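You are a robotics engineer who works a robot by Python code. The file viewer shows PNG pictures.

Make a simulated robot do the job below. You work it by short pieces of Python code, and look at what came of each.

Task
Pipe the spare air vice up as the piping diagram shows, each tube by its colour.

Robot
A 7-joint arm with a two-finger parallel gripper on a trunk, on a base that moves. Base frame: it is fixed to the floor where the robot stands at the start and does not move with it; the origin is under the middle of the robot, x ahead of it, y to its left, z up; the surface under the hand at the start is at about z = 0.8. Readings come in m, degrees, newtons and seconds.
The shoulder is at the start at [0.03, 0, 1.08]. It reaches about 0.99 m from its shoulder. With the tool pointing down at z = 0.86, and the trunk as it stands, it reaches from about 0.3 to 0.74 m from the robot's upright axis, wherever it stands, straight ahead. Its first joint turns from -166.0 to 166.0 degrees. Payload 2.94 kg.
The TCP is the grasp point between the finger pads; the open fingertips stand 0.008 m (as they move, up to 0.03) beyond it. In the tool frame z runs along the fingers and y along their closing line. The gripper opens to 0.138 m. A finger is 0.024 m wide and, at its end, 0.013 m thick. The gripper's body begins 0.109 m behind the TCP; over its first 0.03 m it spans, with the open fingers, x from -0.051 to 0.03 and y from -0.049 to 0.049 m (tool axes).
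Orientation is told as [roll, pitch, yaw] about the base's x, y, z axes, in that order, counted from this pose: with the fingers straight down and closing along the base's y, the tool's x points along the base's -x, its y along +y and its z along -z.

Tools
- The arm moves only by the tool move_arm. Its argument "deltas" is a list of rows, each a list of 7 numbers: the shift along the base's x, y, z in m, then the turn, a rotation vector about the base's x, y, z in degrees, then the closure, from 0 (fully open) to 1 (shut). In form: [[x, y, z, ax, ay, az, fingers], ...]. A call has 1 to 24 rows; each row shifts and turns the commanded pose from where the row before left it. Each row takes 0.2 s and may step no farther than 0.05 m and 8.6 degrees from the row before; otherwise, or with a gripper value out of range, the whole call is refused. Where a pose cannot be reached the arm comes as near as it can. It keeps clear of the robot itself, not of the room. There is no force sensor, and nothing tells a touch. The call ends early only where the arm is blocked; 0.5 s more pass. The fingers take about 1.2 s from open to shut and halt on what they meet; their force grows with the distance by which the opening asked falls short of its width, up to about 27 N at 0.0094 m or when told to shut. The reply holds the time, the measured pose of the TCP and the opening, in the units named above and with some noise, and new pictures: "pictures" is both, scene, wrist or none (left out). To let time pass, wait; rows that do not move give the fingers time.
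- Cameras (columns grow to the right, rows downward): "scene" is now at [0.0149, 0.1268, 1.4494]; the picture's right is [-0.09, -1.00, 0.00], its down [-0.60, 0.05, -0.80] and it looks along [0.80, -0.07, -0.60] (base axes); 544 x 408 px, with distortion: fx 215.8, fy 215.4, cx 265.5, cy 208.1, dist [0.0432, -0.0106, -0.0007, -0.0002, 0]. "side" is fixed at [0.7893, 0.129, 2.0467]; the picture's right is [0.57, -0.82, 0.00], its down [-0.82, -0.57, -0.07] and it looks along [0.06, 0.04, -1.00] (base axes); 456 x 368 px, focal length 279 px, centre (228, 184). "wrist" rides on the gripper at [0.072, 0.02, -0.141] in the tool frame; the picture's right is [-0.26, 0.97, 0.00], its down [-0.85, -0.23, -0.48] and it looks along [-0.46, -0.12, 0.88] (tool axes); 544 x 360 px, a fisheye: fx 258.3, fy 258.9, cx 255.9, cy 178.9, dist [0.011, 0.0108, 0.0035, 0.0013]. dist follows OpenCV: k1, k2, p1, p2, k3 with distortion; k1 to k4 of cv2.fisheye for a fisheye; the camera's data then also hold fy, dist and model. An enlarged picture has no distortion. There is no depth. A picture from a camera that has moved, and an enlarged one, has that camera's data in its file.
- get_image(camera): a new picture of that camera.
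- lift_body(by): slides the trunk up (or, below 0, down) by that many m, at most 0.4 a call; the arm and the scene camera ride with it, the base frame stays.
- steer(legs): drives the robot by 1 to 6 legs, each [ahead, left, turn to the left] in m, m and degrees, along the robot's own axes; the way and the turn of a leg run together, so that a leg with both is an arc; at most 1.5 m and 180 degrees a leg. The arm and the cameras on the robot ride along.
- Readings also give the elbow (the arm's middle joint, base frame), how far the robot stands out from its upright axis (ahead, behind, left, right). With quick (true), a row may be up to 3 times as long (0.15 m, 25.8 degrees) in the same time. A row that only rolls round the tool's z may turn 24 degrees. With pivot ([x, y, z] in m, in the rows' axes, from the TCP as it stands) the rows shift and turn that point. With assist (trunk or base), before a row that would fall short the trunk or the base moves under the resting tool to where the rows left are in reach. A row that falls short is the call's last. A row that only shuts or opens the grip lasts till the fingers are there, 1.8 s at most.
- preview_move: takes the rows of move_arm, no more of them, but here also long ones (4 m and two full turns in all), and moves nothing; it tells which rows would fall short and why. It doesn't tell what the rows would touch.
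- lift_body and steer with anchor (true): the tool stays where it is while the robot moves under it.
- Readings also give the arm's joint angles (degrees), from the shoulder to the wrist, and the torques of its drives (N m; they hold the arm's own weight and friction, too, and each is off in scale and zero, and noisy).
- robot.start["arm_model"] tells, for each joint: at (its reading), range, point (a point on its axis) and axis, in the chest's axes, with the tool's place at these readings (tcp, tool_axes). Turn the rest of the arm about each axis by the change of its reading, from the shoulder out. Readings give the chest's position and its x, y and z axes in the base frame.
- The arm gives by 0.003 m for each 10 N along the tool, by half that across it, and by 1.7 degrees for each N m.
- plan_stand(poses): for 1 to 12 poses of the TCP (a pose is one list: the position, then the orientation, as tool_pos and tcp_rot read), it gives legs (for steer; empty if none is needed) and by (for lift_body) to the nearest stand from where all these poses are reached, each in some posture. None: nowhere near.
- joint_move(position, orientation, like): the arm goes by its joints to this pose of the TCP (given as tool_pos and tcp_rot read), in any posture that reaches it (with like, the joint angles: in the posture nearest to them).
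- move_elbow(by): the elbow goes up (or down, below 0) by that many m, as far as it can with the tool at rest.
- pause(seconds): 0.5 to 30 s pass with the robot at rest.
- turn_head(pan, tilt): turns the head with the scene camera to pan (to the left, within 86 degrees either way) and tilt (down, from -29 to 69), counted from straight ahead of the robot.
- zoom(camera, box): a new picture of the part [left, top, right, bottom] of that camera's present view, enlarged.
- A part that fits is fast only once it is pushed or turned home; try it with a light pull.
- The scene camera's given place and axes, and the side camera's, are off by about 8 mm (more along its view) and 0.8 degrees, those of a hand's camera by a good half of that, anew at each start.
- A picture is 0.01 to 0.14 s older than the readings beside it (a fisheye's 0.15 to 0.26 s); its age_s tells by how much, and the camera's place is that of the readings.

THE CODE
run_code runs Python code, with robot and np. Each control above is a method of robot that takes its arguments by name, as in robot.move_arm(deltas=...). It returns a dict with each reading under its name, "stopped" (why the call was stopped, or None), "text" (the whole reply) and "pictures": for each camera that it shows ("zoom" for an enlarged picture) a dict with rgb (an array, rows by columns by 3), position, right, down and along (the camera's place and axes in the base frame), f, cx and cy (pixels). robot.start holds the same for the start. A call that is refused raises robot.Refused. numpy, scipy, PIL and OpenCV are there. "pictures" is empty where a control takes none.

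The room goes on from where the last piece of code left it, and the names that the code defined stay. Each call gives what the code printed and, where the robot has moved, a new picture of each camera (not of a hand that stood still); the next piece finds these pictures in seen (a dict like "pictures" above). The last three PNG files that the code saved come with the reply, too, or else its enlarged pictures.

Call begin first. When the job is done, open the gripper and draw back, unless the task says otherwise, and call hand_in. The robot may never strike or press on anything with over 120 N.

Request:
begin()

```text
The code runs in /workdir/runs/start0.
time_s: 0.0
tool_pos: [0.4247, -0.0821, 1.0943]
tcp_rot: [0.0, 0.0, 0.0]
finger_gap: 0.138
joint angles: [19.0, 3.9, 7.5, 103.3, -0.5, 72.8, -11.4]
joint torques: [0.61, -11.51, -0.81, -7.8, 0.03, 0.0, 0.01]
elbow: [0.0869, -0.0167, 1.437]
trunk travel left (down, up): [-0.3, 0.154]
robot x, y, heading: [-0.0034, -0.0024, 0.1]
stands out: [0.475, 0.283, 0.283, 0.283]
chest position: [-0.0001, 0.0003, 1.0791]
chest axes: [[1.0, 0.0, 0.0], [0.0, 1.0, 0.0], [0.0, 0.0, 1.0]]
head pan, tilt: [-5.0, 36.9]
at 0 s; pictures: scene, wrist, side
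```

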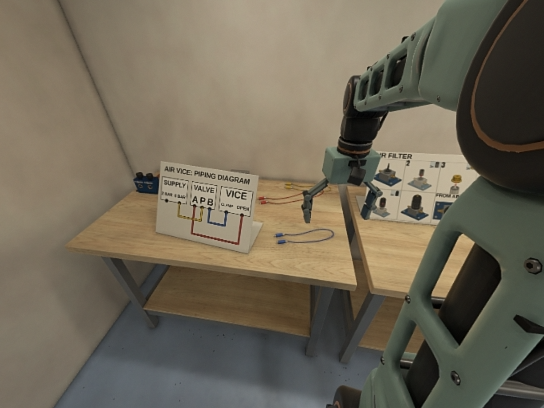

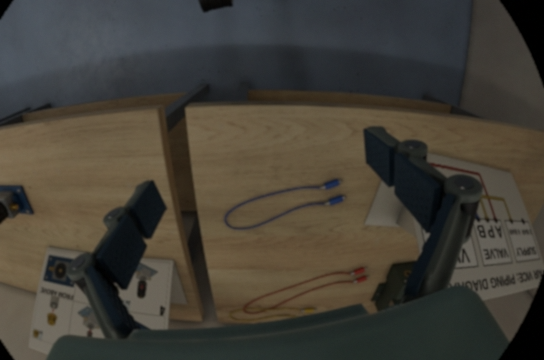

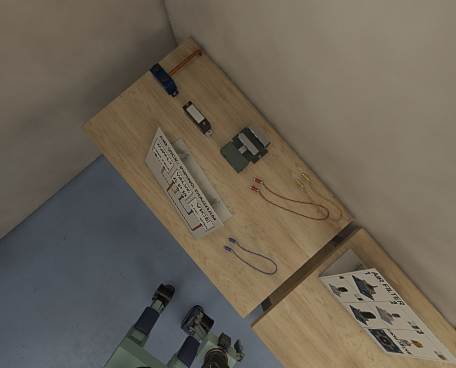

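```python
from PIL import Image
import cv2
print(robot.start.keys())
print(robot.start['arm_model'])
def sv(p,name):
    Image.fromarray(p['rgb']).save(name)
r=robot.zoom(camera='scene',box=[150,150,270,260]); sv(r['pictures']['zoom'],'a.png'); print({k:v for k,v in r['pictures']['zoom'].items() if k!='rgb'})
r=robot.zoom(camera='side',box=[140,40,280,180]); sv(r['pictures']['zoom'],'b.png'); print({k:v for k,v in r['pictures']['zoom'].items() if k!='rgb'})
r=robot.zoom(camera='side',box=[210,150,360,290]); sv(r['pictures']['zoom'],'c.png')
print(r['pictures']['zoom']['rgb'].shape)
```

```text
dict_keys(['stopped', 'text', 'time_s', 'tool_pos', 'tcp_rot', 'finger_gap', 'joint angles', 'joint torques', 'elbow', 'trunk travel left (down, up)', 'robot x, y, heading', 'stands out', 'chest position', 'chest axes', 'head pan, tilt', 'pictures', 'arm_model'])
{'at': [19.01, 3.93, 7.48, 103.28, -0.54, 72.83, -11.39], 'range': [[-164.0, 164.0], [-84.0, 118.0], [-147.0, 147.0], [2.0, 147.0], [-164.0, 164.0], [-115.0, 115.0], [-172.0, 172.0]], 'point': [[0.03, 0.0, -0.14], [0.03, 0.0, 0.0], [0.037, -0.0024, 0.1077], [0.0868, -0.0148, 0.3568], [0.2015, -0.0383, 0.3564], [0.4244, -0.0832, 0.2862], [0.4244, -0.0832, 0.2162]], 'axis': [[0.0, 0.0, -1.0], [0.3257, 0.9455, 0.0], [0.0648, -0.0223, 0.9976], [0.2001, 0.9797, 0.0089], [0.9366, -0.1886, -0.2953], [0.1974, 0.9803, -0.0002], [0.0, -0.0001, -1.0]], 'slides': [False, False, False, False, False, False, False], 'tcp': [0.4244, -0.0832, 0.0142], 'tool_axes': [[-1.0, -0.0001, 0.0], [-0.0001, 1.0, -0.0001], [0.0, -0.0001, -1.0]]}
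{'position': array([0.0149, 0.1268, 1.4494]), 'right': array([-0.0865, -0.9962,  0.    ]), 'down': array([-0.5987,  0.052 , -0.7993]), 'along': array([ 0.7963, -0.0692, -0.6009]), 'f': 804.3, 'cx': 476.2, 'cy': 216.1, 'age_s': 0.038}
{'position': array([0.7893, 0.129 , 2.0467]), 'right': array([ 0.5686, -0.8226,  0.    ]), 'down': array([-0.8203, -0.567 , -0.0745]), 'along': array([ 0.0613,  0.0424, -0.9972]), 'f': 732.7, 'cx': 275.3, 'cy': 378.5, 'age_s': 0.041}
(368, 456, 3)
at 0 s; pictures: a.png, b.png, c.png
```

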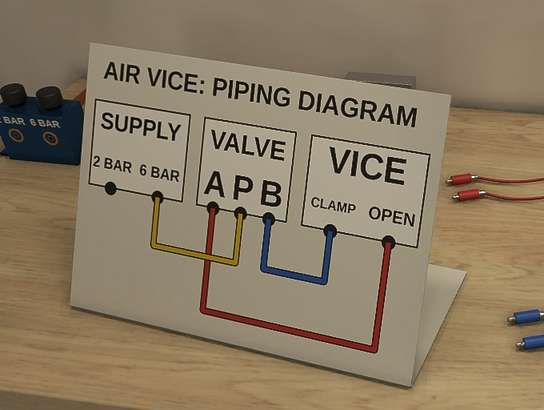

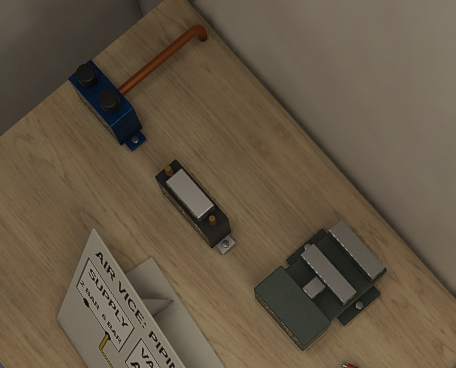

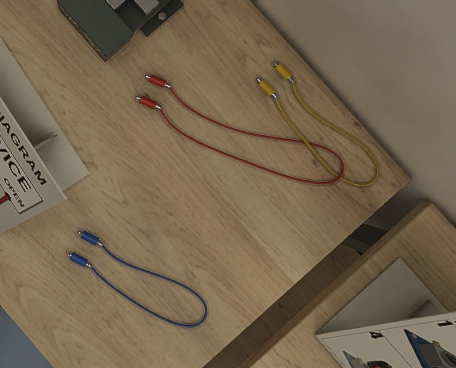

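```python
from scipy.spatial.transform import Rotation as Rot
def ray(p,u,v):
    f=p['f']; fy=p.get('fy',f)
    if 'dist' in p and p['dist'] is not None:
        K=np.array([[f,0,p['cx']],[0,fy,p['cy']],[0,0,1.]])
        pt=np.array([[[u,v]]],float)
        if 'fish' in str(p.get('model')):
            x,y=cv2.fisheye.undistortPoints(pt,K,np.array(p['dist'],float))[0,0]
        else:
            x,y=cv2.undistortPoints(pt,K,np.array(p['dist'],float))[0,0]
    else:
        x=(u-p['cx'])/f; y=(v-p['cy'])/fy
    d=np.array(p['along'])+x*np.array(p['right'])+y*np.array(p['down'])
    return np.array(p['position'],float),d/np.linalg.norm(d)
def onz(p,u,v,z=0.8):
    o,d=ray(p,u,v); return o+d*(z-o[2])/d[2]
def proj(p,X):
    X=np.atleast_2d(X)-np.array(p['position'])
    c=np.stack([X@np.array(p['right']),X@np.array(p['down']),X@np.array(p['along'])],1)
    f=p['f']; fy=p.get('fy',f)
    K=np.array([[f,0,p['cx']],[0,fy,p['cy']],[0,0,1.]])
    if 'dist' in p and p['dist'] is not None:
        if 'fish' in str(p.get('model')):
            return cv2.fisheye.projectPoints(c[None],np.zeros(3),np.zeros(3),K,np.array(p['dist'],float))[0][0]
        return cv2.projectPoints(c,np.zeros(3),np.zeros(3),K,np.array(p['dist'],float))[0][:,0]
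    return np.stack([c[:,0]/c[:,2]*f+p['cx'],c[:,1]/c[:,2]*fy+p['cy']],1)
def tri(obs):
    A=np.zeros((3,3));b=np.zeros(3)
    rs=[ray(*o) for o in obs]
    for o,d in rs:
        M=np.eye(3)-np.outer(d,d);A+=M;b+=M@o
    X=np.linalg.solve(A,b)
    return X,[round(float(np.linalg.norm(np.cross(X-o,d))),4) for o,d in rs]
np.set_printoptions(precision=4,suppress=True)
S=robot.start['pictures']
for k in S: print(k,{a:b for a,b in S[k].items() if a!='rgb'})
sd=S['side']
for n,(u,v,z) in dict(tFL=(83,125,.8),tBL=(191,37,.8),tBR=(356,220,.8),tFR=(243,317,.8),supply=(164,80,.85),valve=(198,118,.85),vice=(245,150,.85),b1=(232,240,.8),b2=(228,249,.8),r1=(258,180,.8),r2=(255,189,.8),y1=(305,177,.8),y2=(299,183,.8),boardTL=(159,127,1.0),boardTR=(222,222,1.0),boardBL=(145,160,.8),boardBR=(197,238,.8),foot1=(232,216,.8),foot2=(181,139,.8)).items():
    print(n,onz(sd,u,v,z))
sc=S['scene']
print(tri([(sd,159,127),(sc,161,161)]),tri([(sd,222,222),(sc,259,176)]),tri([(sd,197,238),(sc,248,253)]),tri([(sd,83,125),(sc,66,245)]))
```

```text
scene {'position': array([0.0149, 0.1268, 1.4494]), 'right': array([-0.0865, -0.9962,  0.    ]), 'down': array([-0.5987,  0.052 , -0.7993]), 'along': array([ 0.7963, -0.0692, -0.6009]), 'f': 215.8, 'cx': 265.5, 'cy': 208.1, 'fy': 215.4, 'dist': array([ 0.0432, -0.0106, -0.0007, -0.0002,  0.    ]), 'model': 'radial', 'age_s': 0.038}
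wrist {'position': array([ 0.3528, -0.0638,  1.2346]), 'right': array([ 0.2623,  0.965 , -0.0014]), 'down': array([ 0.8492, -0.2301,  0.4753]), 'along': array([ 0.4584, -0.1259, -0.8798]), 'f': 258.3, 'cx': 255.9, 'cy': 178.9, 'fy': 258.9, 'dist': array([0.011 , 0.0108, 0.0035, 0.0013]), 'model': 'fisheye', 'age_s': 0.238}
side {'position': array([0.7893, 0.129 , 2.0467]), 'right': array([ 0.5686, -0.8226,  0.    ]), 'down': array([-0.8203, -0.567 , -0.0745]), 'along': array([ 0.0613,  0.0424, -0.9972]), 'f': 278.8, 'cx': 228.0, 'cy': 184.0, 'age_s': 0.041}
tFL [0.712  0.8787 0.8   ]
tBL [1.3338 0.7153 0.8   ]
tBR [ 1.0573 -0.3768  0.8   ]
tFR [ 0.4278 -0.1998  0.8   ]
supply [1.0816 0.6755 0.85  ]
valve [1.0267 0.4529 0.85  ]
vice [1.0267 0.2033 0.85  ]
b1 [0.6719 0.0264 0.8   ]
b2 [0.6296 0.0187 0.8   ]
r1 [0.9573 0.0815 0.8   ]
r2 [0.9162 0.0698 0.8   ]
y1 [ 1.0886 -0.0846  0.8   ]
y2 [ 1.0507 -0.0774  0.8   ]
boardTL [0.8834 0.5148 1.    ]
boardTR [0.7241 0.1112 1.    ]
boardBL [0.7423 0.5519 0.8   ]
boardBR [0.5911 0.1586 0.8   ]
foot1 [0.7587 0.0863 0.8   ]
foot2 [0.9131 0.474  0.8   ]
(array([0.8782, 0.4852, 1.068 ]), [0.0044, 0.0044]) (array([0.7275, 0.1007, 1.0627]), [0.0116, 0.0116]) (array([0.5909, 0.1522, 0.7984]), [0.0065, 0.0065]) (array([0.7125, 0.8827, 0.7878]), [0.0031, 0.0031])
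at 0 s; pictures: none, as the robot has not moved
```

```python
def zm(cam,box,name=None):
    r=robot.zoom(camera=cam,box=[float(b) for b in box]); p=r['pictures']['zoom']
    if name: sv(p,name)
    return p
z1=zm('side',[215,225,255,260],'a.png')
z2=zm('side',[150,55,226,140],'b.png')
z3=zm('scene',[125,160,185,205],'c.png')
```

```text
at 0 s; pictures: a.png, b.png, c.png
```

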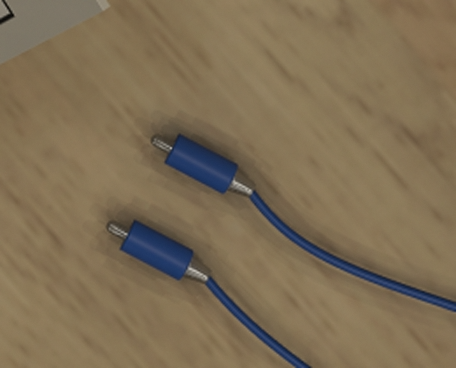

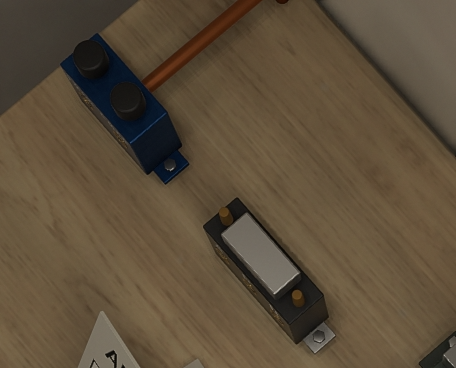

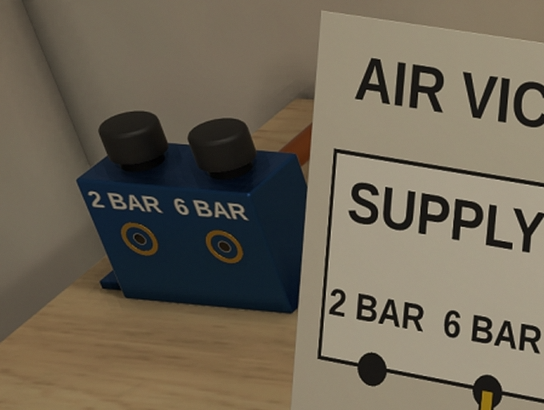

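```python
for n,(u,v) in dict(legL=(153,328),legR=(308,357),leg2=(344,362)).items(): print(n,onz(sc,u,v,0))
r=robot.turn_head(pan=10,tilt=69); sv(r['pictures']['scene'],'a.png'); print(r['text'])
z=zm('side',[90,250,250,368],'b.png')
```

```text
legL [0.7326 0.7809 0.    ]
legR [ 0.4872 -0.1604  0.    ]
leg2 [ 0.4477 -0.3575  0.    ]
time_s: 1.4
tool_pos: [0.4247, -0.0821, 1.0943]
tcp_rot: [0.0, 0.0, 0.0]
finger_gap: 0.138
joint angles: [19.0, 3.9, 7.5, 103.3, -0.5, 72.8, -11.4]
joint torques: [0.47, -11.45, -0.83, -7.88, 0.03, 0.0, 0.01]
elbow: [0.0869, -0.0167, 1.437]
trunk travel left (down, up): [-0.3, 0.154]
robot x, y, heading: [-0.0034, -0.0024, 0.1]
stands out: [0.475, 0.283, 0.283, 0.283]
chest position: [-0.0001, 0.0003, 1.0791]
chest axes: [[1.0, 0.0, 0.0], [0.0, 1.0, 0.0], [0.0, 0.0, 1.0]]
head pan, tilt: [10.0, 68.7]
at 1 s; pictures: scene, wrist, side, a.png, b.png
```

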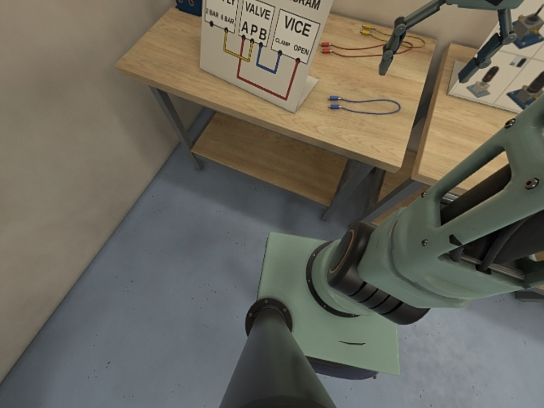

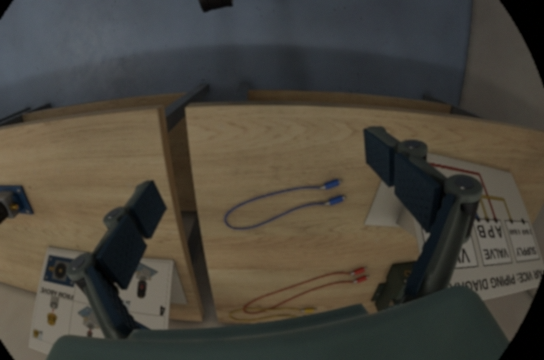

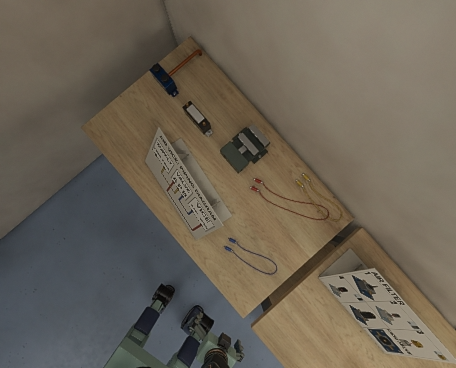

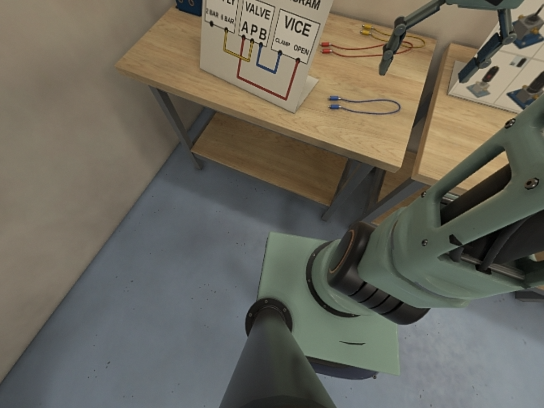

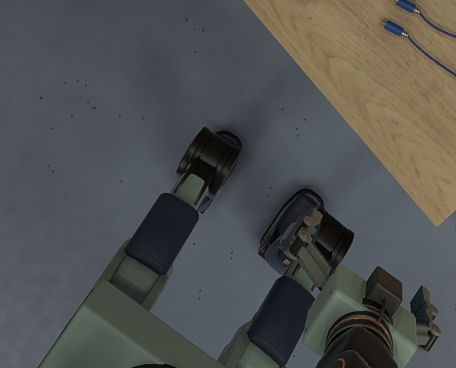

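```python
TH=np.radians(-14.8)
U=np.array([np.cos(TH),np.sin(TH),0]); V=np.array([-np.sin(TH),np.cos(TH),0]); Z=np.array([0,0,1.])
RT=np.stack([U,V,Z],1)
def T(X): return np.array(X)@RT   # base->table
def B(x): return RT@np.array(x,float)
last={}
def upd(r):
    global last
    last=r
    if r.get('stopped'): print('STOPPED:',r['stopped'])
    return r
def goto_base(u,v,hd=-14.8,anchor=False):
    x,y,h=last['robot x, y, heading']; P=B([u,v,0]); d=P[:2]-np.array([x,y]); h_=np.radians(h)
    a=d@np.array([np.cos(h_),np.sin(h_)]); l=d@np.array([-np.sin(h_),np.cos(h_)])
    legs=[]
    if abs(hd-h)>1.5:
        h2=np.radians(hd); legs=[[0,0,hd-h],[float(d@np.array([np.cos(h2),np.sin(h2)])),float(d@np.array([-np.sin(h2),np.cos(h2)])),0]]
    else: legs=[[float(a),float(l),0]]
    kw=dict(anchor=True) if anchor else {}
    r=upd(robot.steer(legs=legs,**kw)); x,y,h=r['robot x, y, heading']; print('base uv',T([x,y,0]),h,'tcp',T(r['tool_pos']),r['tcp_rot'])
    return r
r=upd(robot.lift_body(by=0.14)); print(r['text'])
r=goto_base(0.10,0.15); print(r['text'])
r=upd(robot.turn_head(pan=20,tilt=42))
```

```text
time_s: 3.6
tool_pos: [0.4246, -0.0831, 1.2338]
tcp_rot: [0.0, 0.0, 0.0]
finger_gap: 0.138
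joint angles: [18.6, 3.9, 7.0, 103.3, -0.5, 72.8, -11.4]
joint torques: [0.58, -12.0, -0.69, -8.01, 0.01, 0.09, -0.01]
elbow: [0.0854, -0.0152, 1.574]
trunk travel left (down, up): [-0.44, 0.014]
robot x, y, heading: [-0.0034, -0.0024, 0.1]
stands out: [0.475, 0.283, 0.283, 0.283]
chest position: [-0.0003, 0.0002, 1.2201]
chest axes: [[1.0, 0.0, 0.0], [0.0, 1.0, 0.0], [0.0, 0.0, 1.0]]
head pan, tilt: [10.0, 68.7]
base uv [0.1055 0.1541 0.    ] -15.2 tcp [0.5265 0.0688 1.2335] [0.0, -0.1, -14.9]
time_s: 6.7
tool_pos: [0.5266, -0.068, 1.2335]
tcp_rot: [0.0, -0.1, -14.9]
finger_gap: 0.138
joint angles: [18.6, 3.9, 7.0, 103.2, -0.5, 72.9, -11.4]
joint torques: [0.77, -12.09, -0.72, -7.57, 0.05, -0.12, -0.01]
elbow: [0.221, 0.086, 1.577]
trunk travel left (down, up): [-0.44, 0.014]
robot x, y, heading: [0.1414, 0.122, -15.2]
stands out: [0.475, 0.283, 0.283, 0.283]
chest position: [0.139, 0.1213, 1.2201]
chest axes: [[0.9663, -0.2573, 0.0001], [0.2573, 0.9663, -0.0002], [0.0, 0.0002, 1.0]]
head pan, tilt: [10.0, 68.7]
at 8 s; pictures: scene, wrist, side
```

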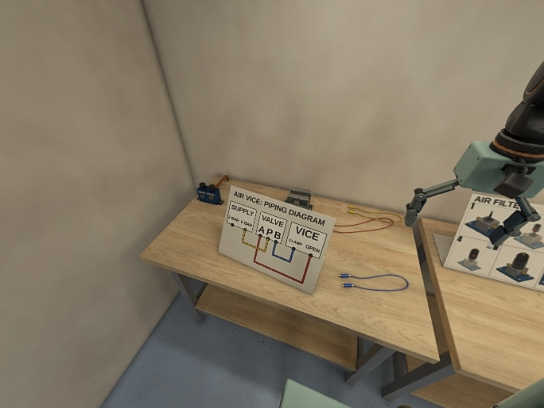

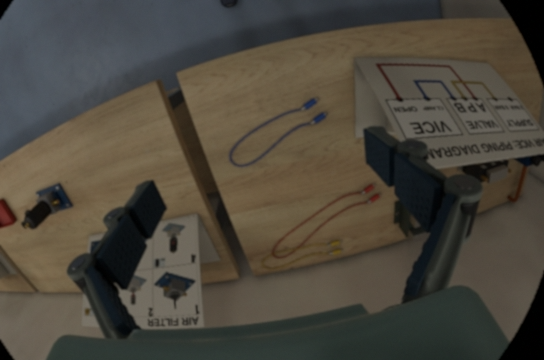

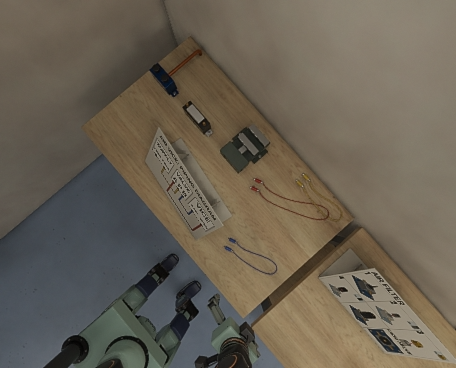

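```python
zs1=zm('scene',[205,170,350,300],'a.png')
zd1=zm('side',[130,115,250,245],'b.png')
zs2=zm('scene',[400,100,544,260],'c.png')
```

```text
at 8 s; pictures: a.png, b.png, c.png
```

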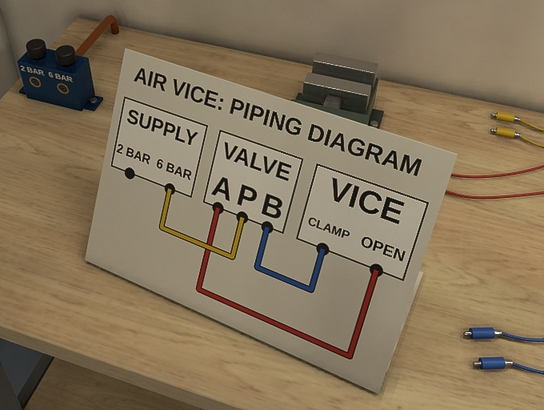

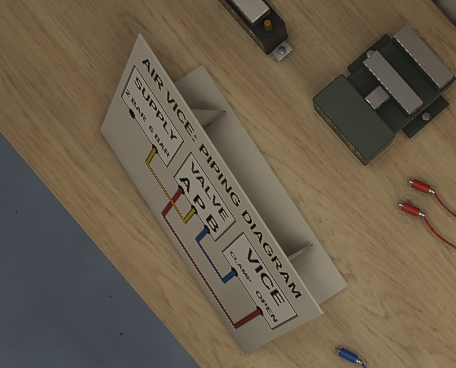

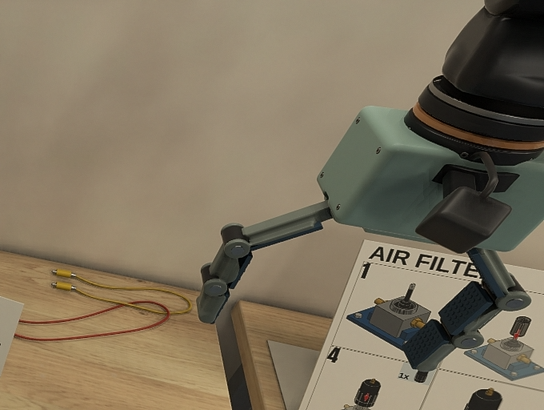

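```python
for n,a,b in [('TL',(126,48),(139,33)),('TR',(457,154),(324,313)),('BL',(85,262),(100,130)),('BR',(378,394),(246,353)),('footR',(423,272),(346,286)),('b1',(483,334),(349,356))]:
    X,e=tri([(zs1,*a),(zd1,*b)]); print(n,T(X),e)
for n,a in dict(footL=(202,65),vFL=(313,99),vFR=(365,158),vFRb=(362,165)).items(): print(n,T(onz(zd1,*a,.8)),T(onz(zd1,*a,.87)))
for n,a,b in [('k2',(36,46),(91,58)),('k6',(65,52),(128,100))]:
    X,e=tri([(zs1,*a),(z2,*b)]); print(n,T(X),e)
for n,a,b in [('p2',(35,82),(140,239)),('p6',(63,88),(224,246))]:
    X,e=tri([(zs1,*a),(z3,*b)]); print(n,T(X),e)
for n,a in dict(y1=(506,117),y2=(506,132),b1=(483,334),b2=(493,364)).items(): print(n,T(onz(zs1,*a,.807)))
```

```text
TL [0.7241 0.6929 1.0706] [0.0055, 0.0055]
TR [0.6724 0.2762 1.0694] [0.0048, 0.0048]
BL [0.5751 0.7138 0.8022] [0.006, 0.006]
BR [0.5245 0.295  0.804 ] [0.0056, 0.0056]
footR [0.7102 0.2718 0.8115] [0.0066, 0.0066]
b1 [0.6432 0.1872 0.8097] [0.0063, 0.0063]
footL [0.7641 0.6957 0.8   ] [0.7622 0.675  0.87  ]
vFL [0.8636 0.538  0.8   ] [0.8561 0.5261 0.87  ]
vFR [0.8649 0.412  0.8   ] [0.8573 0.4072 0.87  ]
vFRb [0.854  0.4066 0.8   ] [0.847  0.4021 0.87  ]
k2 [0.8754 0.9556 0.9064] [0.0051, 0.0051]
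k6 [0.8755 0.8994 0.9077] [0.0046, 0.0046]
p2 [0.8538 0.9526 0.8437] [0.0002, 0.0002]
p6 [0.8555 0.8991 0.8436] [0.0006, 0.0006]
y1 [1.0809 0.1783 0.807 ]
y2 [1.0419 0.176  0.807 ]
b1 [0.645  0.1803 0.807 ]
b2 [0.6075 0.1655 0.807 ]
at 8 s; pictures: none, as the robot has not moved
```

```python
R0=np.diag([-1.,1,-1])
def Rof(rpy): return Rot.from_euler('xyz',rpy,degrees=True).as_matrix()@R0
def rpyof(R): return Rot.from_matrix(R@R0).as_euler('xyz',degrees=True)
def RTab(yaw=0,pitch=0,roll=0):
    # table-frame orientation: yaw about z; pitch>0 tips the fingers toward the heading (tool -x); roll about heading
    return RT@Rot.from_euler('z',yaw,degrees=True).as_matrix()@Rot.from_euler('y',-pitch,degrees=True).as_matrix()@Rot.from_euler('x',roll,degrees=True).as_matrix()@R0
grip=0.0
def cur(): return np.array(last['tool_pos']),Rof(last['tcp_rot'])
def rows_to(p0,Ra,p1,Rb,g,step=0.04,astep=7.5,nmin=1):
    rv=Rot.from_matrix(Rb@Ra.T).as_rotvec(degrees=True); d=p1-p0
    n=max(nmin,int(np.ceil(np.linalg.norm(d)/step)),int(np.ceil(np.linalg.norm(rv)/astep)))
    return [[*map(float,d/n),*map(float,rv/n),float(g)] for _ in range(n)]
def plan(wps,g=None,step=0.04,astep=7.5):
    g=grip if g is None else g
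    p,R=cur(); rows=[]
    for w in wps:
        p1=B(w[0]) if w[0] is not None else p; R1=w[1] if len(w)>1 and w[1] is not None else R
        rows+=rows_to(p,R,p1,R1,g,step,astep); p,R=p1,R1
    return rows,p,R
def status():
    p,R=cur(); Rt=RT.T@R
    print('tcp uvz',T(p),'heading %.1f'%np.degrees(np.arctan2(-Rt[1,0],-Rt[0,0])),'toolz',Rt[:,2],'gap',last['finger_gap'],'q',last['joint angles'],'elbow',T(last['elbow']),'t',last['time_s'])
def go(wps,g=None,step=0.04,astep=7.5,pictures=None,quiet=False):
    global grip
    rows,p,R=plan(wps,g,step,astep)
    if g is not None: grip=g
    for i in range(0,len(rows),24):
        kw={}
        if pictures and i+24>=len(rows): kw['pictures']=pictures
        r=upd(robot.move_arm(deltas=rows[i:i+24],**kw))
        if r.get('stopped'): print(r['text']); break
    pe,Re=cur(); e=np.linalg.norm(pe-p); ea=np.degrees(Rot.from_matrix(R@Re.T).magnitude())
    if not quiet or e>0.003: status(); print('  err %.4f m %.2f deg'%(e,ea))
    return r
def prev(wps):
    rows,p,R=plan(wps,None,1.0,90)
    r=robot.preview_move(deltas=rows); print(r['text']); return r
prev([([0.70,0.12,1.15],RTab(35,20)),([0.76,0.15,1.02],RTab(50,30))])
```

```text
every row is in reach
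at 8 s; pictures: scene, wrist, side
```

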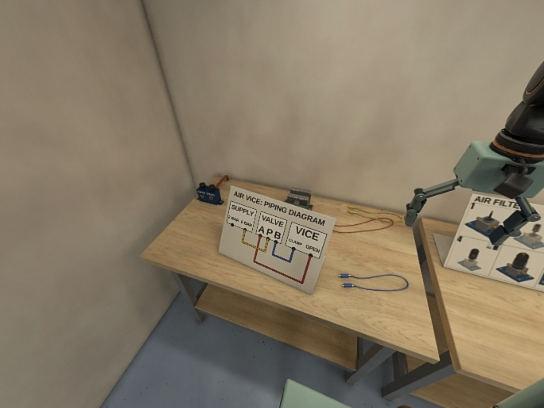

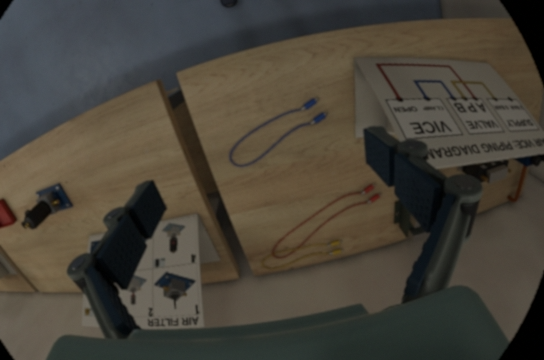

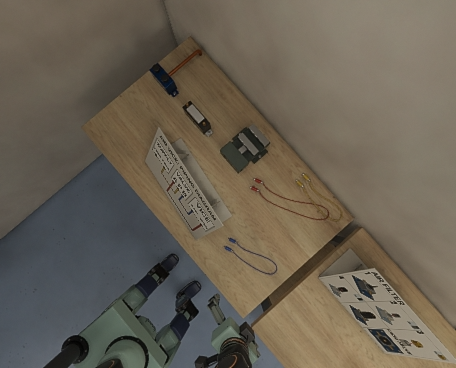

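```python
r=go([([0.70,0.10,1.15],RTab(35,15)),([0.78,0.17,1.00],RTab(55,25))])
```

```text
tcp uvz [0.779  0.1704 1.001 ] heading 54.9 toolz [ 0.2392  0.3465 -0.907 ] gap 0.138 q [21.8, 50.1, 23.0, 80.0, 7.2, 41.1, -68.4] elbow [0.414  0.0522 1.4261] t 10.7
  err 0.0015 m 0.21 deg
at 11 s; pictures: scene, wrist, side
```

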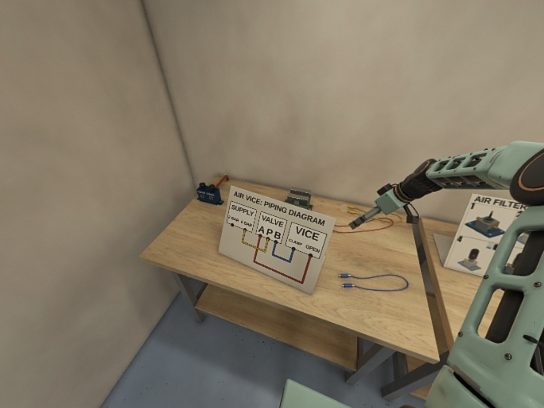

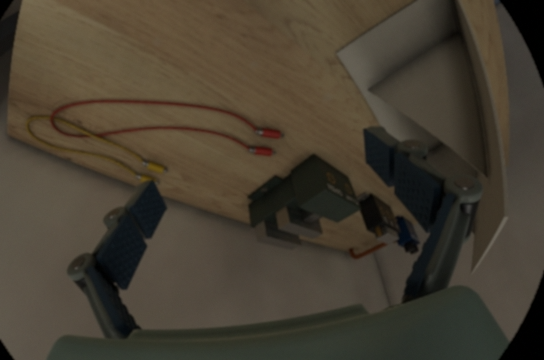

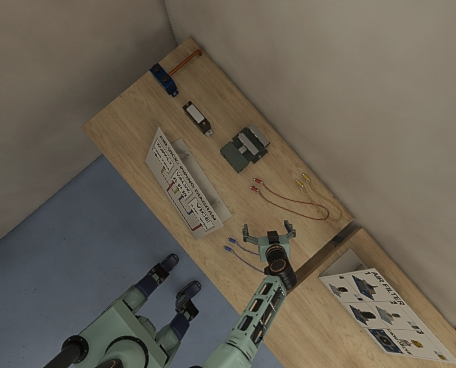

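```python
def zw(box,name=None,rot=True,gain=1.8):
    p=zm('wrist',box)
    if name:
        im=np.clip(p['rgb'].astype(float)*gain,0,255).astype(np.uint8)
        Image.fromarray(im[::-1,::-1] if rot else im).save(name)
    return p
w1=zw([300,150,420,260],'a.png'); print(w1['rgb'].shape,{k:v for k,v in w1.items() if k!='rgb'})
a=zm('side',[235,205,315,295],'b.png')
a=zm('scene',[340,155,450,240],'c.png')
```

```text
(544, 544, 3) {'position': array([ 0.6894, -0.1008,  1.0979]), 'right': array([-0.4394,  0.8912,  0.1128]), 'down': array([0.5851, 0.1886, 0.7887]), 'along': array([ 0.6816,  0.4125, -0.6043]), 'f': 927.8, 'cx': -160.7, 'cy': 158.1, 'age_s': 0.215}
at 11 s; pictures: a.png, b.png, c.png
```

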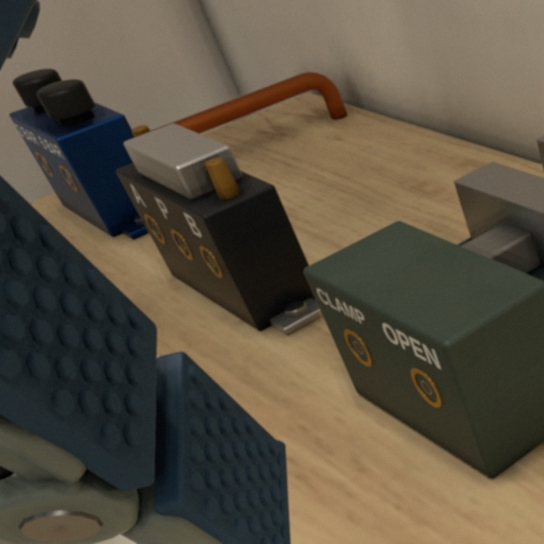

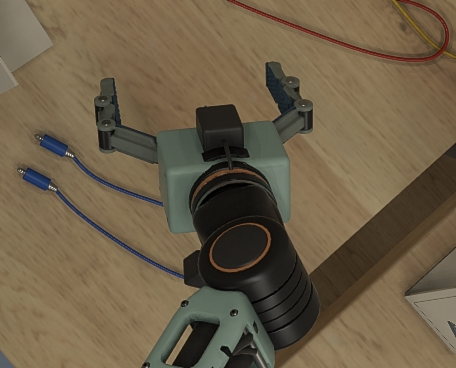

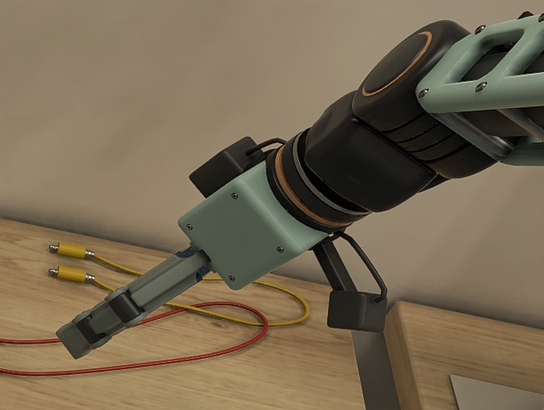

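```python
def rp(p,x,y):
    h,w=p['rgb'].shape[:2]; return (p,w-1-x,h-1-y)
pw1=dict(A=(155,229),P=(181,245),B=(211,262),CLAMP=(357,348),OPEN=(426,387),S6=(68,179),S2=(44,166))
for n,a in pw1.items(): print(n,T(onz(*rp(w1,*a),0.844)),T(onz(*rp(w1,*a),0.84)))
print(T(tri([rp(w1,68,179),(zs1,63,88),(z3,224,246)])[0]))
p,R=cur()
for pt in [(0.072,0.02,-0.141),(0.1,0.02,-0.141),(0.072,0.02,-0.18),(0,0,0),(0,0,-0.109),(0,0,-0.272)]:
    print(pt,proj(a_:=zm('scene',[340,155,450,240]),p+R@np.array(pt)))
w2=zw([225,105,305,175],'a.png')
w3=zw([115,135,195,205],'b.png')
zr=zm('side',[240,160,360,240],'c.png')
```

```text
A [0.8519 0.7505 0.844 ] [0.8544 0.7611 0.84  ]
P [0.8512 0.7077 0.844 ] [0.8537 0.7176 0.84  ]
B [0.8514 0.6644 0.844 ] [0.8539 0.6736 0.84  ]
CLAMP [0.8503 0.493  0.844 ] [0.8528 0.4995 0.84  ]
OPEN [0.8507 0.432  0.844 ] [0.8532 0.4376 0.84  ]
S6 [0.852  0.9154 0.844 ] [0.8545 0.9286 0.84  ]
S2 [0.8514 0.9681 0.844 ] [0.8539 0.9821 0.84  ]
[0.8478 0.8928 0.8503]
(0.072, 0.02, -0.141) [[316.7817 326.9927]]
(0.1, 0.02, -0.141) [[347.3263 363.6077]]
(0.072, 0.02, -0.18) [[367.3654 302.3054]]
(0, 0, 0) [[125.2383 309.6697]]
(0, 0, -0.109) [[224.4143 246.9136]]
(0, 0, -0.272) [[432.1823 115.4433]]
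at 11 s; pictures: a.png, b.png, c.png
```

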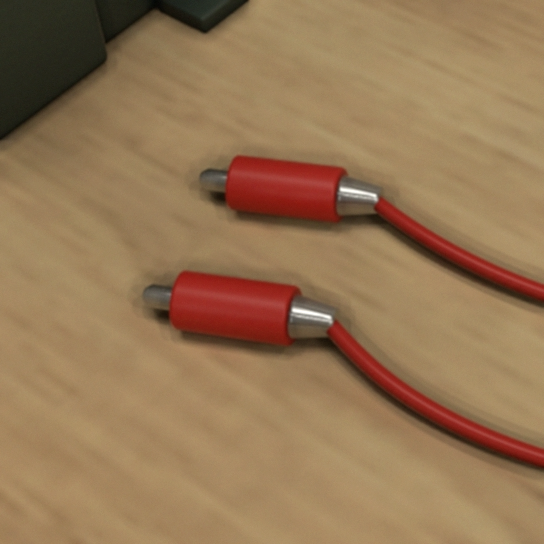

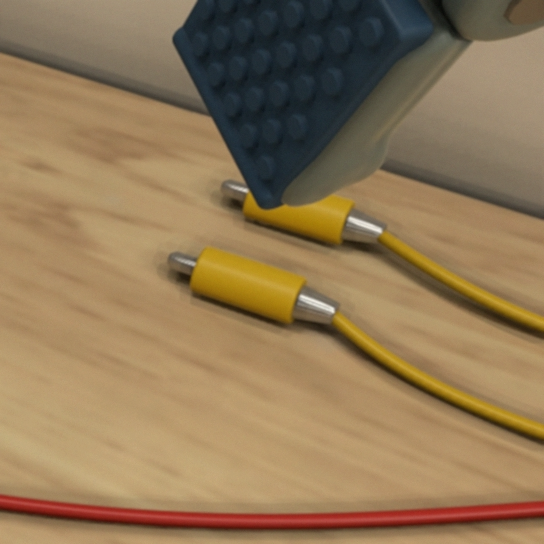

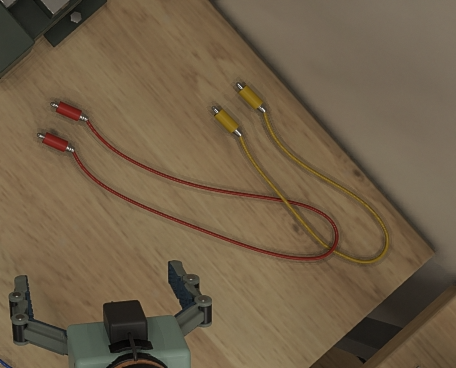

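```python
w4=zw([15,85,115,165],'a.png')
zr2=zm('side',[300,192,350,230],'b.png')
zr3=zm('scene',[365,200,410,235],'c.png')
def plen(p,pts,z=0.802):
    P=np.array([T(onz(p,*a,z)) for a in pts]); return P,np.linalg.norm(np.diff(P,axis=0),axis=1).sum()
print(plen(zr,[(87,120),(110,148),(150,172),(200,188),(260,196),(305,205),(330,220),(338,240),(328,255),(305,259),(260,249),(200,230),(140,207),(100,184),(73,150)]))
print(plen(zr,[(264,110),(275,140),(305,168),(345,191),(375,215),(387,245),(378,260),(355,260),(325,245),(295,212),(262,175),(240,135)]))
```

```text
(array([[ 0.9118,  0.2983,  0.802 ],
       [ 0.9107,  0.2559,  0.802 ],
       [ 0.9278,  0.2041,  0.802 ],
       [ 0.96  ,  0.1519,  0.802 ],
       [ 1.0072,  0.0991,  0.802 ],
       [ 1.0403,  0.057 ,  0.802 ],
       [ 1.0508,  0.025 ,  0.802 ],
       [ 1.0423,  0.0016,  0.802 ],
       [ 1.0217, -0.0037,  0.802 ],
       [ 0.9982,  0.0103,  0.802 ],
       [ 0.9661,  0.0531,  0.802 ],
       [ 0.9275,  0.1152,  0.802 ],
       [ 0.8918,  0.1809,  0.802 ],
       [ 0.8739,  0.2317,  0.802 ],
       [ 0.8761,  0.2824,  0.802 ]]), np.float64(0.6958697960819471))
(array([[ 1.0782,  0.1715,  0.802 ],
       [ 1.0644,  0.1367,  0.802 ],
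       [ 1.0692,  0.0893,  0.802 ],
       [ 1.0869,  0.0387,  0.802 ],
       [ 1.0947, -0.0049,  0.802 ],
       [ 1.0819, -0.0399,  0.802 ],
       [ 1.0622, -0.046 ,  0.802 ],
       [ 1.0418, -0.0285,  0.802 ],
       [ 1.0269,  0.0072,  0.802 ],
       [ 1.0259,  0.0586,  0.802 ],
       [ 1.0254,  0.116 ,  0.802 ],
       [ 1.0371,  0.1679,  0.802 ]]), np.float64(0.4684577373515168))
at 11 s; pictures: a.png, b.png, c.png
```

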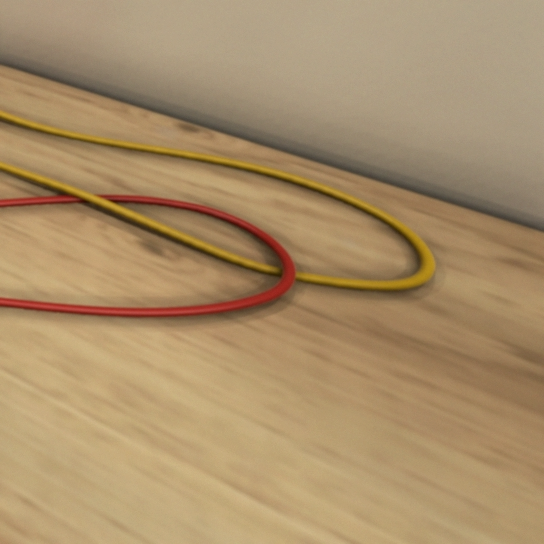

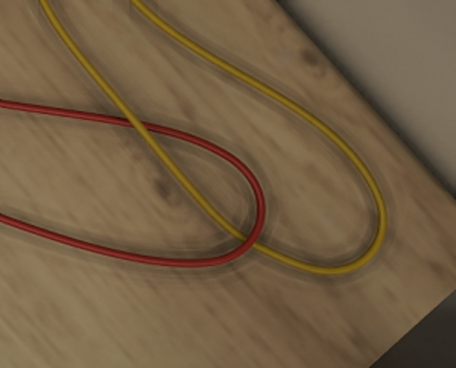

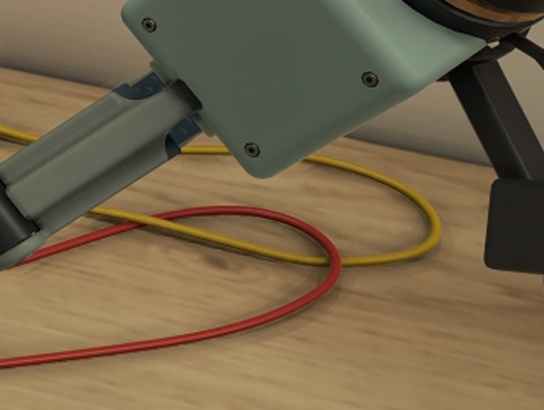

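```python
views=[]
def snap(box=(150,20,370,240)):
    r=robot.zoom(camera='wrist',box=[float(b) for b in box]); p=r['pictures']['zoom']
    p['tp']=np.array(r['tool_pos']) if 'tool_pos' in r else cur()[0]
    p['tR']=Rof(r['tcp_rot']) if 'tcp_rot' in r else cur()[1]
    return p,r
p,r=snap(); print(r.keys()); print(r['text'])
poses=[([0.70,0.08,0.95],RTab(55,0)),([0.68,0.08,0.92],RTab(0,0)),([0.66,0.08,0.92],RTab(-60,0)),([0.66,0.06,0.90],RTab(-100,0)),([0.68,0.08,0.93],RTab(-30,20)),([0.66,0.08,0.90],RTab(20,-15)),([0.66,0.08,0.93],RTab(60,0,20)),([0.66,0.09,0.90],RTab(100,0,-15)),([0.66,0.08,0.92],RTab(140,0)),([0.64,0.10,0.87],RTab(105,0))]
prev(poses)
```

```text
dict_keys(['stopped', 'text', '2.02 times; it has an f, cx and cy of its own', 'pictures'])
2.02 times; it has an f, cx and cy of its own
every row is in reach
at 11 s; pictures: scene, wrist, side, 037_zoom.png
```

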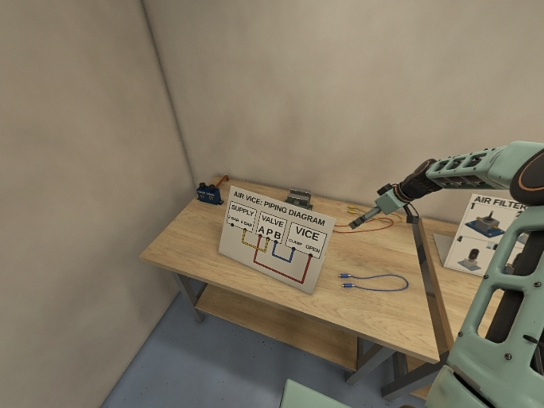

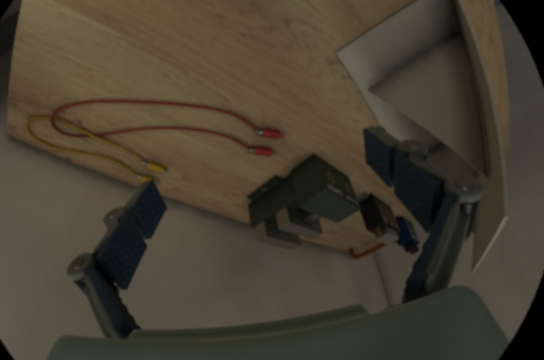

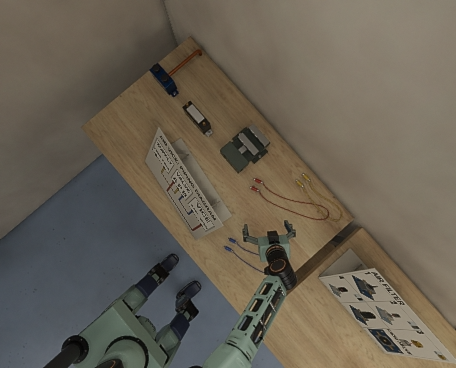

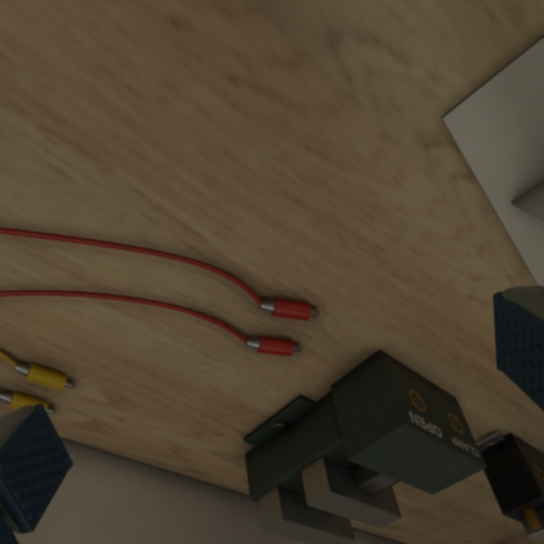

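```python
def snap(box=(150,20,370,240),wait=True):
    if wait: upd(robot.pause(seconds=0.5))
    p=zm('wrist',box); p['tp'],p['tR']=cur(); return p
views=[]
for w in poses:
    go([w],quiet=True)
    views.append(snap())
status()
def tile(ims,n=4,s=0.5,gain=1.6):
    ims=[cv2.resize(np.clip(i*gain,0,255).astype(np.uint8),None,fx=s,fy=s,interpolation=cv2.INTER_AREA) for i in ims]
    while len(ims)%n: ims.append(np.zeros_like(ims[0]))
    return np.vstack([np.hstack(ims[i:i+n]) for i in range(0,len(ims),n)])
Image.fromarray(tile([v['rgb'] for v in views])).save('a.png')
for v in views: print(v['tR'].T@(v['position']-v['tp']),v['tR'].T@v['along'])
```

```text
tcp uvz [0.6412 0.1004 0.8695] heading 104.9 toolz [ 0.0012  0.0021 -1.    ] gap 0.138 q [21.1, 52.5, 20.3, 98.5, -29.1, 34.2, -88.8] elbow [0.4204 0.0553 1.4131] t 34.0
[ 0.0713  0.0199 -0.141 ] [-0.4572 -0.125   0.8805]
[ 0.0723  0.0191 -0.1427] [-0.4582 -0.1256  0.8799]
[ 0.0724  0.0208 -0.1417] [-0.4589 -0.1275  0.8792]
[ 0.0728  0.0196 -0.1405] [-0.4583 -0.1272  0.8797]
[ 0.072   0.0194 -0.1413] [-0.46   -0.1222  0.8794]
[ 0.0736  0.0196 -0.1414] [-0.461  -0.1245  0.8786]
[ 0.0717  0.0189 -0.1409] [-0.4604 -0.122   0.8792]
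[ 0.0708  0.0184 -0.141 ] [-0.4601 -0.1248  0.8789]
[ 0.0732  0.0177 -0.1407] [-0.4595 -0.126   0.8792]
[ 0.0716  0.02   -0.1418] [-0.4589 -0.1232  0.8798]
at 34 s; pictures: scene, wrist, side, a.png
```

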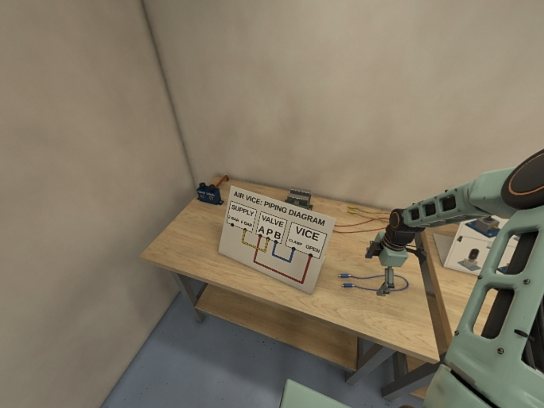

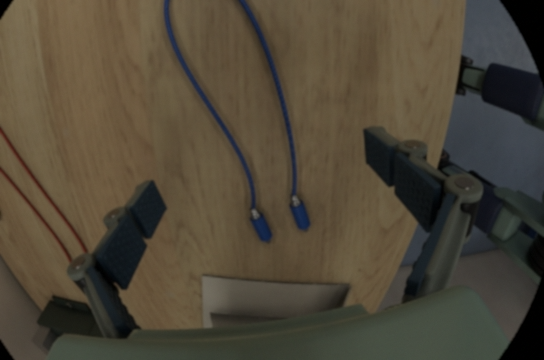

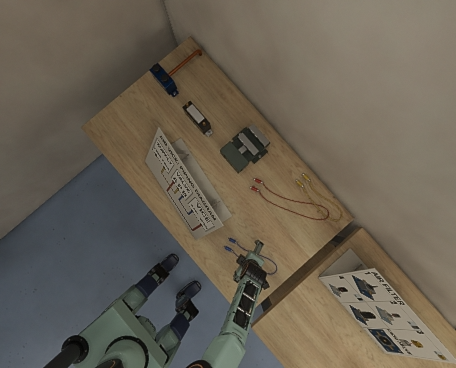

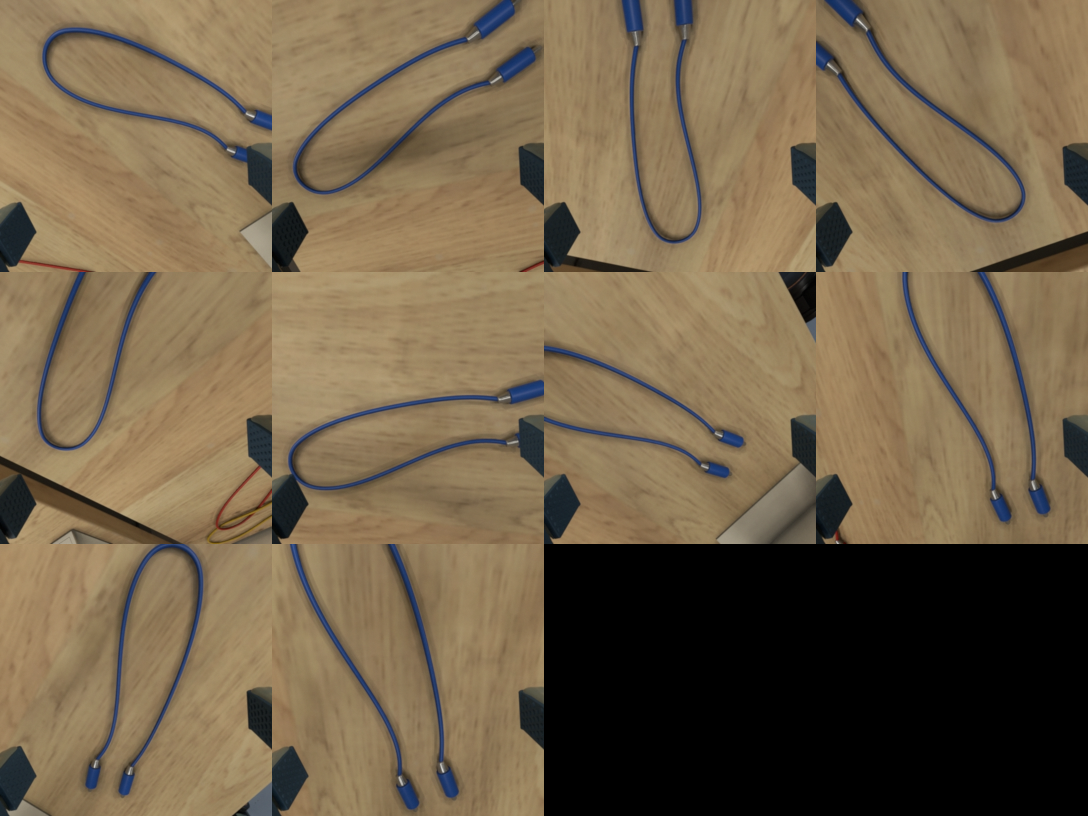

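```python
for i in range(4):
    p=zm('wrist',(150,20,370,240)); print(p['position'],p['along'],p['right'])
for i in range(4):
    r=upd(robot.pause(seconds=0.5)); p=zm('wrist',(150,20,370,240)); print(r['tool_pos'],r['tcp_rot'],p['position'],p['along'],r['joint angles'],r['chest position'])
def ortho(p,u0=0.50,u1=0.86,v0=-0.07,v1=0.27,res=0.0005,z=0.8):
    us=np.arange(u0,u1,res); vs=np.arange(v0,v1,res)
    G=np.stack(list(np.meshgrid(us,vs,indexing='ij'))+[np.full((len(us),len(vs)),z)],-1)
    px=proj(p,G.reshape(-1,3)@RT.T).reshape(len(us),len(vs),2).astype(np.float32)
    im=cv2.remap(p['rgb'],px[...,0],px[...,1],cv2.INTER_LINEAR)
    return im,px
O=[ortho(v) for v in views]
Image.fromarray(tile([o[0] for o in O],s=0.4)).save('a.png')
```

```text
[ 0.6255 -0.1386  1.0111] [ 0.1239  0.4607 -0.8788] [-0.9658  0.2594 -0.0001]
[ 0.6255 -0.1386  1.0111] [ 0.1239  0.4607 -0.8788] [-0.9658  0.2594 -0.0001]
[ 0.6255 -0.1386  1.0111] [ 0.1239  0.4607 -0.8788] [-0.9658  0.2594 -0.0001]
[ 0.6255 -0.1386  1.0111] [ 0.1239  0.4607 -0.8788] [-0.9658  0.2594 -0.0001]
[0.6449, -0.0673, 0.8698] [-0.1, -0.1, 90.1] [ 0.6256 -0.1386  1.0112] [ 0.1237  0.4608 -0.8788] [21.1, 52.5, 20.3, 98.5, -29.1, 34.2, -88.8] [0.1387, 0.1213, 1.2203]
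[0.6449, -0.0672, 0.8698] [-0.1, -0.1, 90.1] [ 0.6256 -0.1386  1.0111] [ 0.1236  0.4608 -0.8788] [21.1, 52.5, 20.3, 98.5, -29.1, 34.2, -88.8] [0.1387, 0.1213, 1.2203]
[0.6449, -0.0673, 0.8698] [-0.1, -0.1, 90.1] [ 0.6256 -0.1386  1.0111] [ 0.1236  0.4608 -0.8788] [21.1, 52.5, 20.3, 98.5, -29.1, 34.2, -88.8] [0.1387, 0.1213, 1.2203]
[0.6449, -0.0673, 0.8698] [-0.1, -0.1, 90.1] [ 0.6256 -0.1386  1.0111] [ 0.1236  0.4608 -0.8788] [21.1, 52.5, 20.3, 98.5, -29.1, 34.2, -88.8] [0.1387, 0.1213, 1.2203]
at 36 s; pictures: scene, wrist, side, a.png
```

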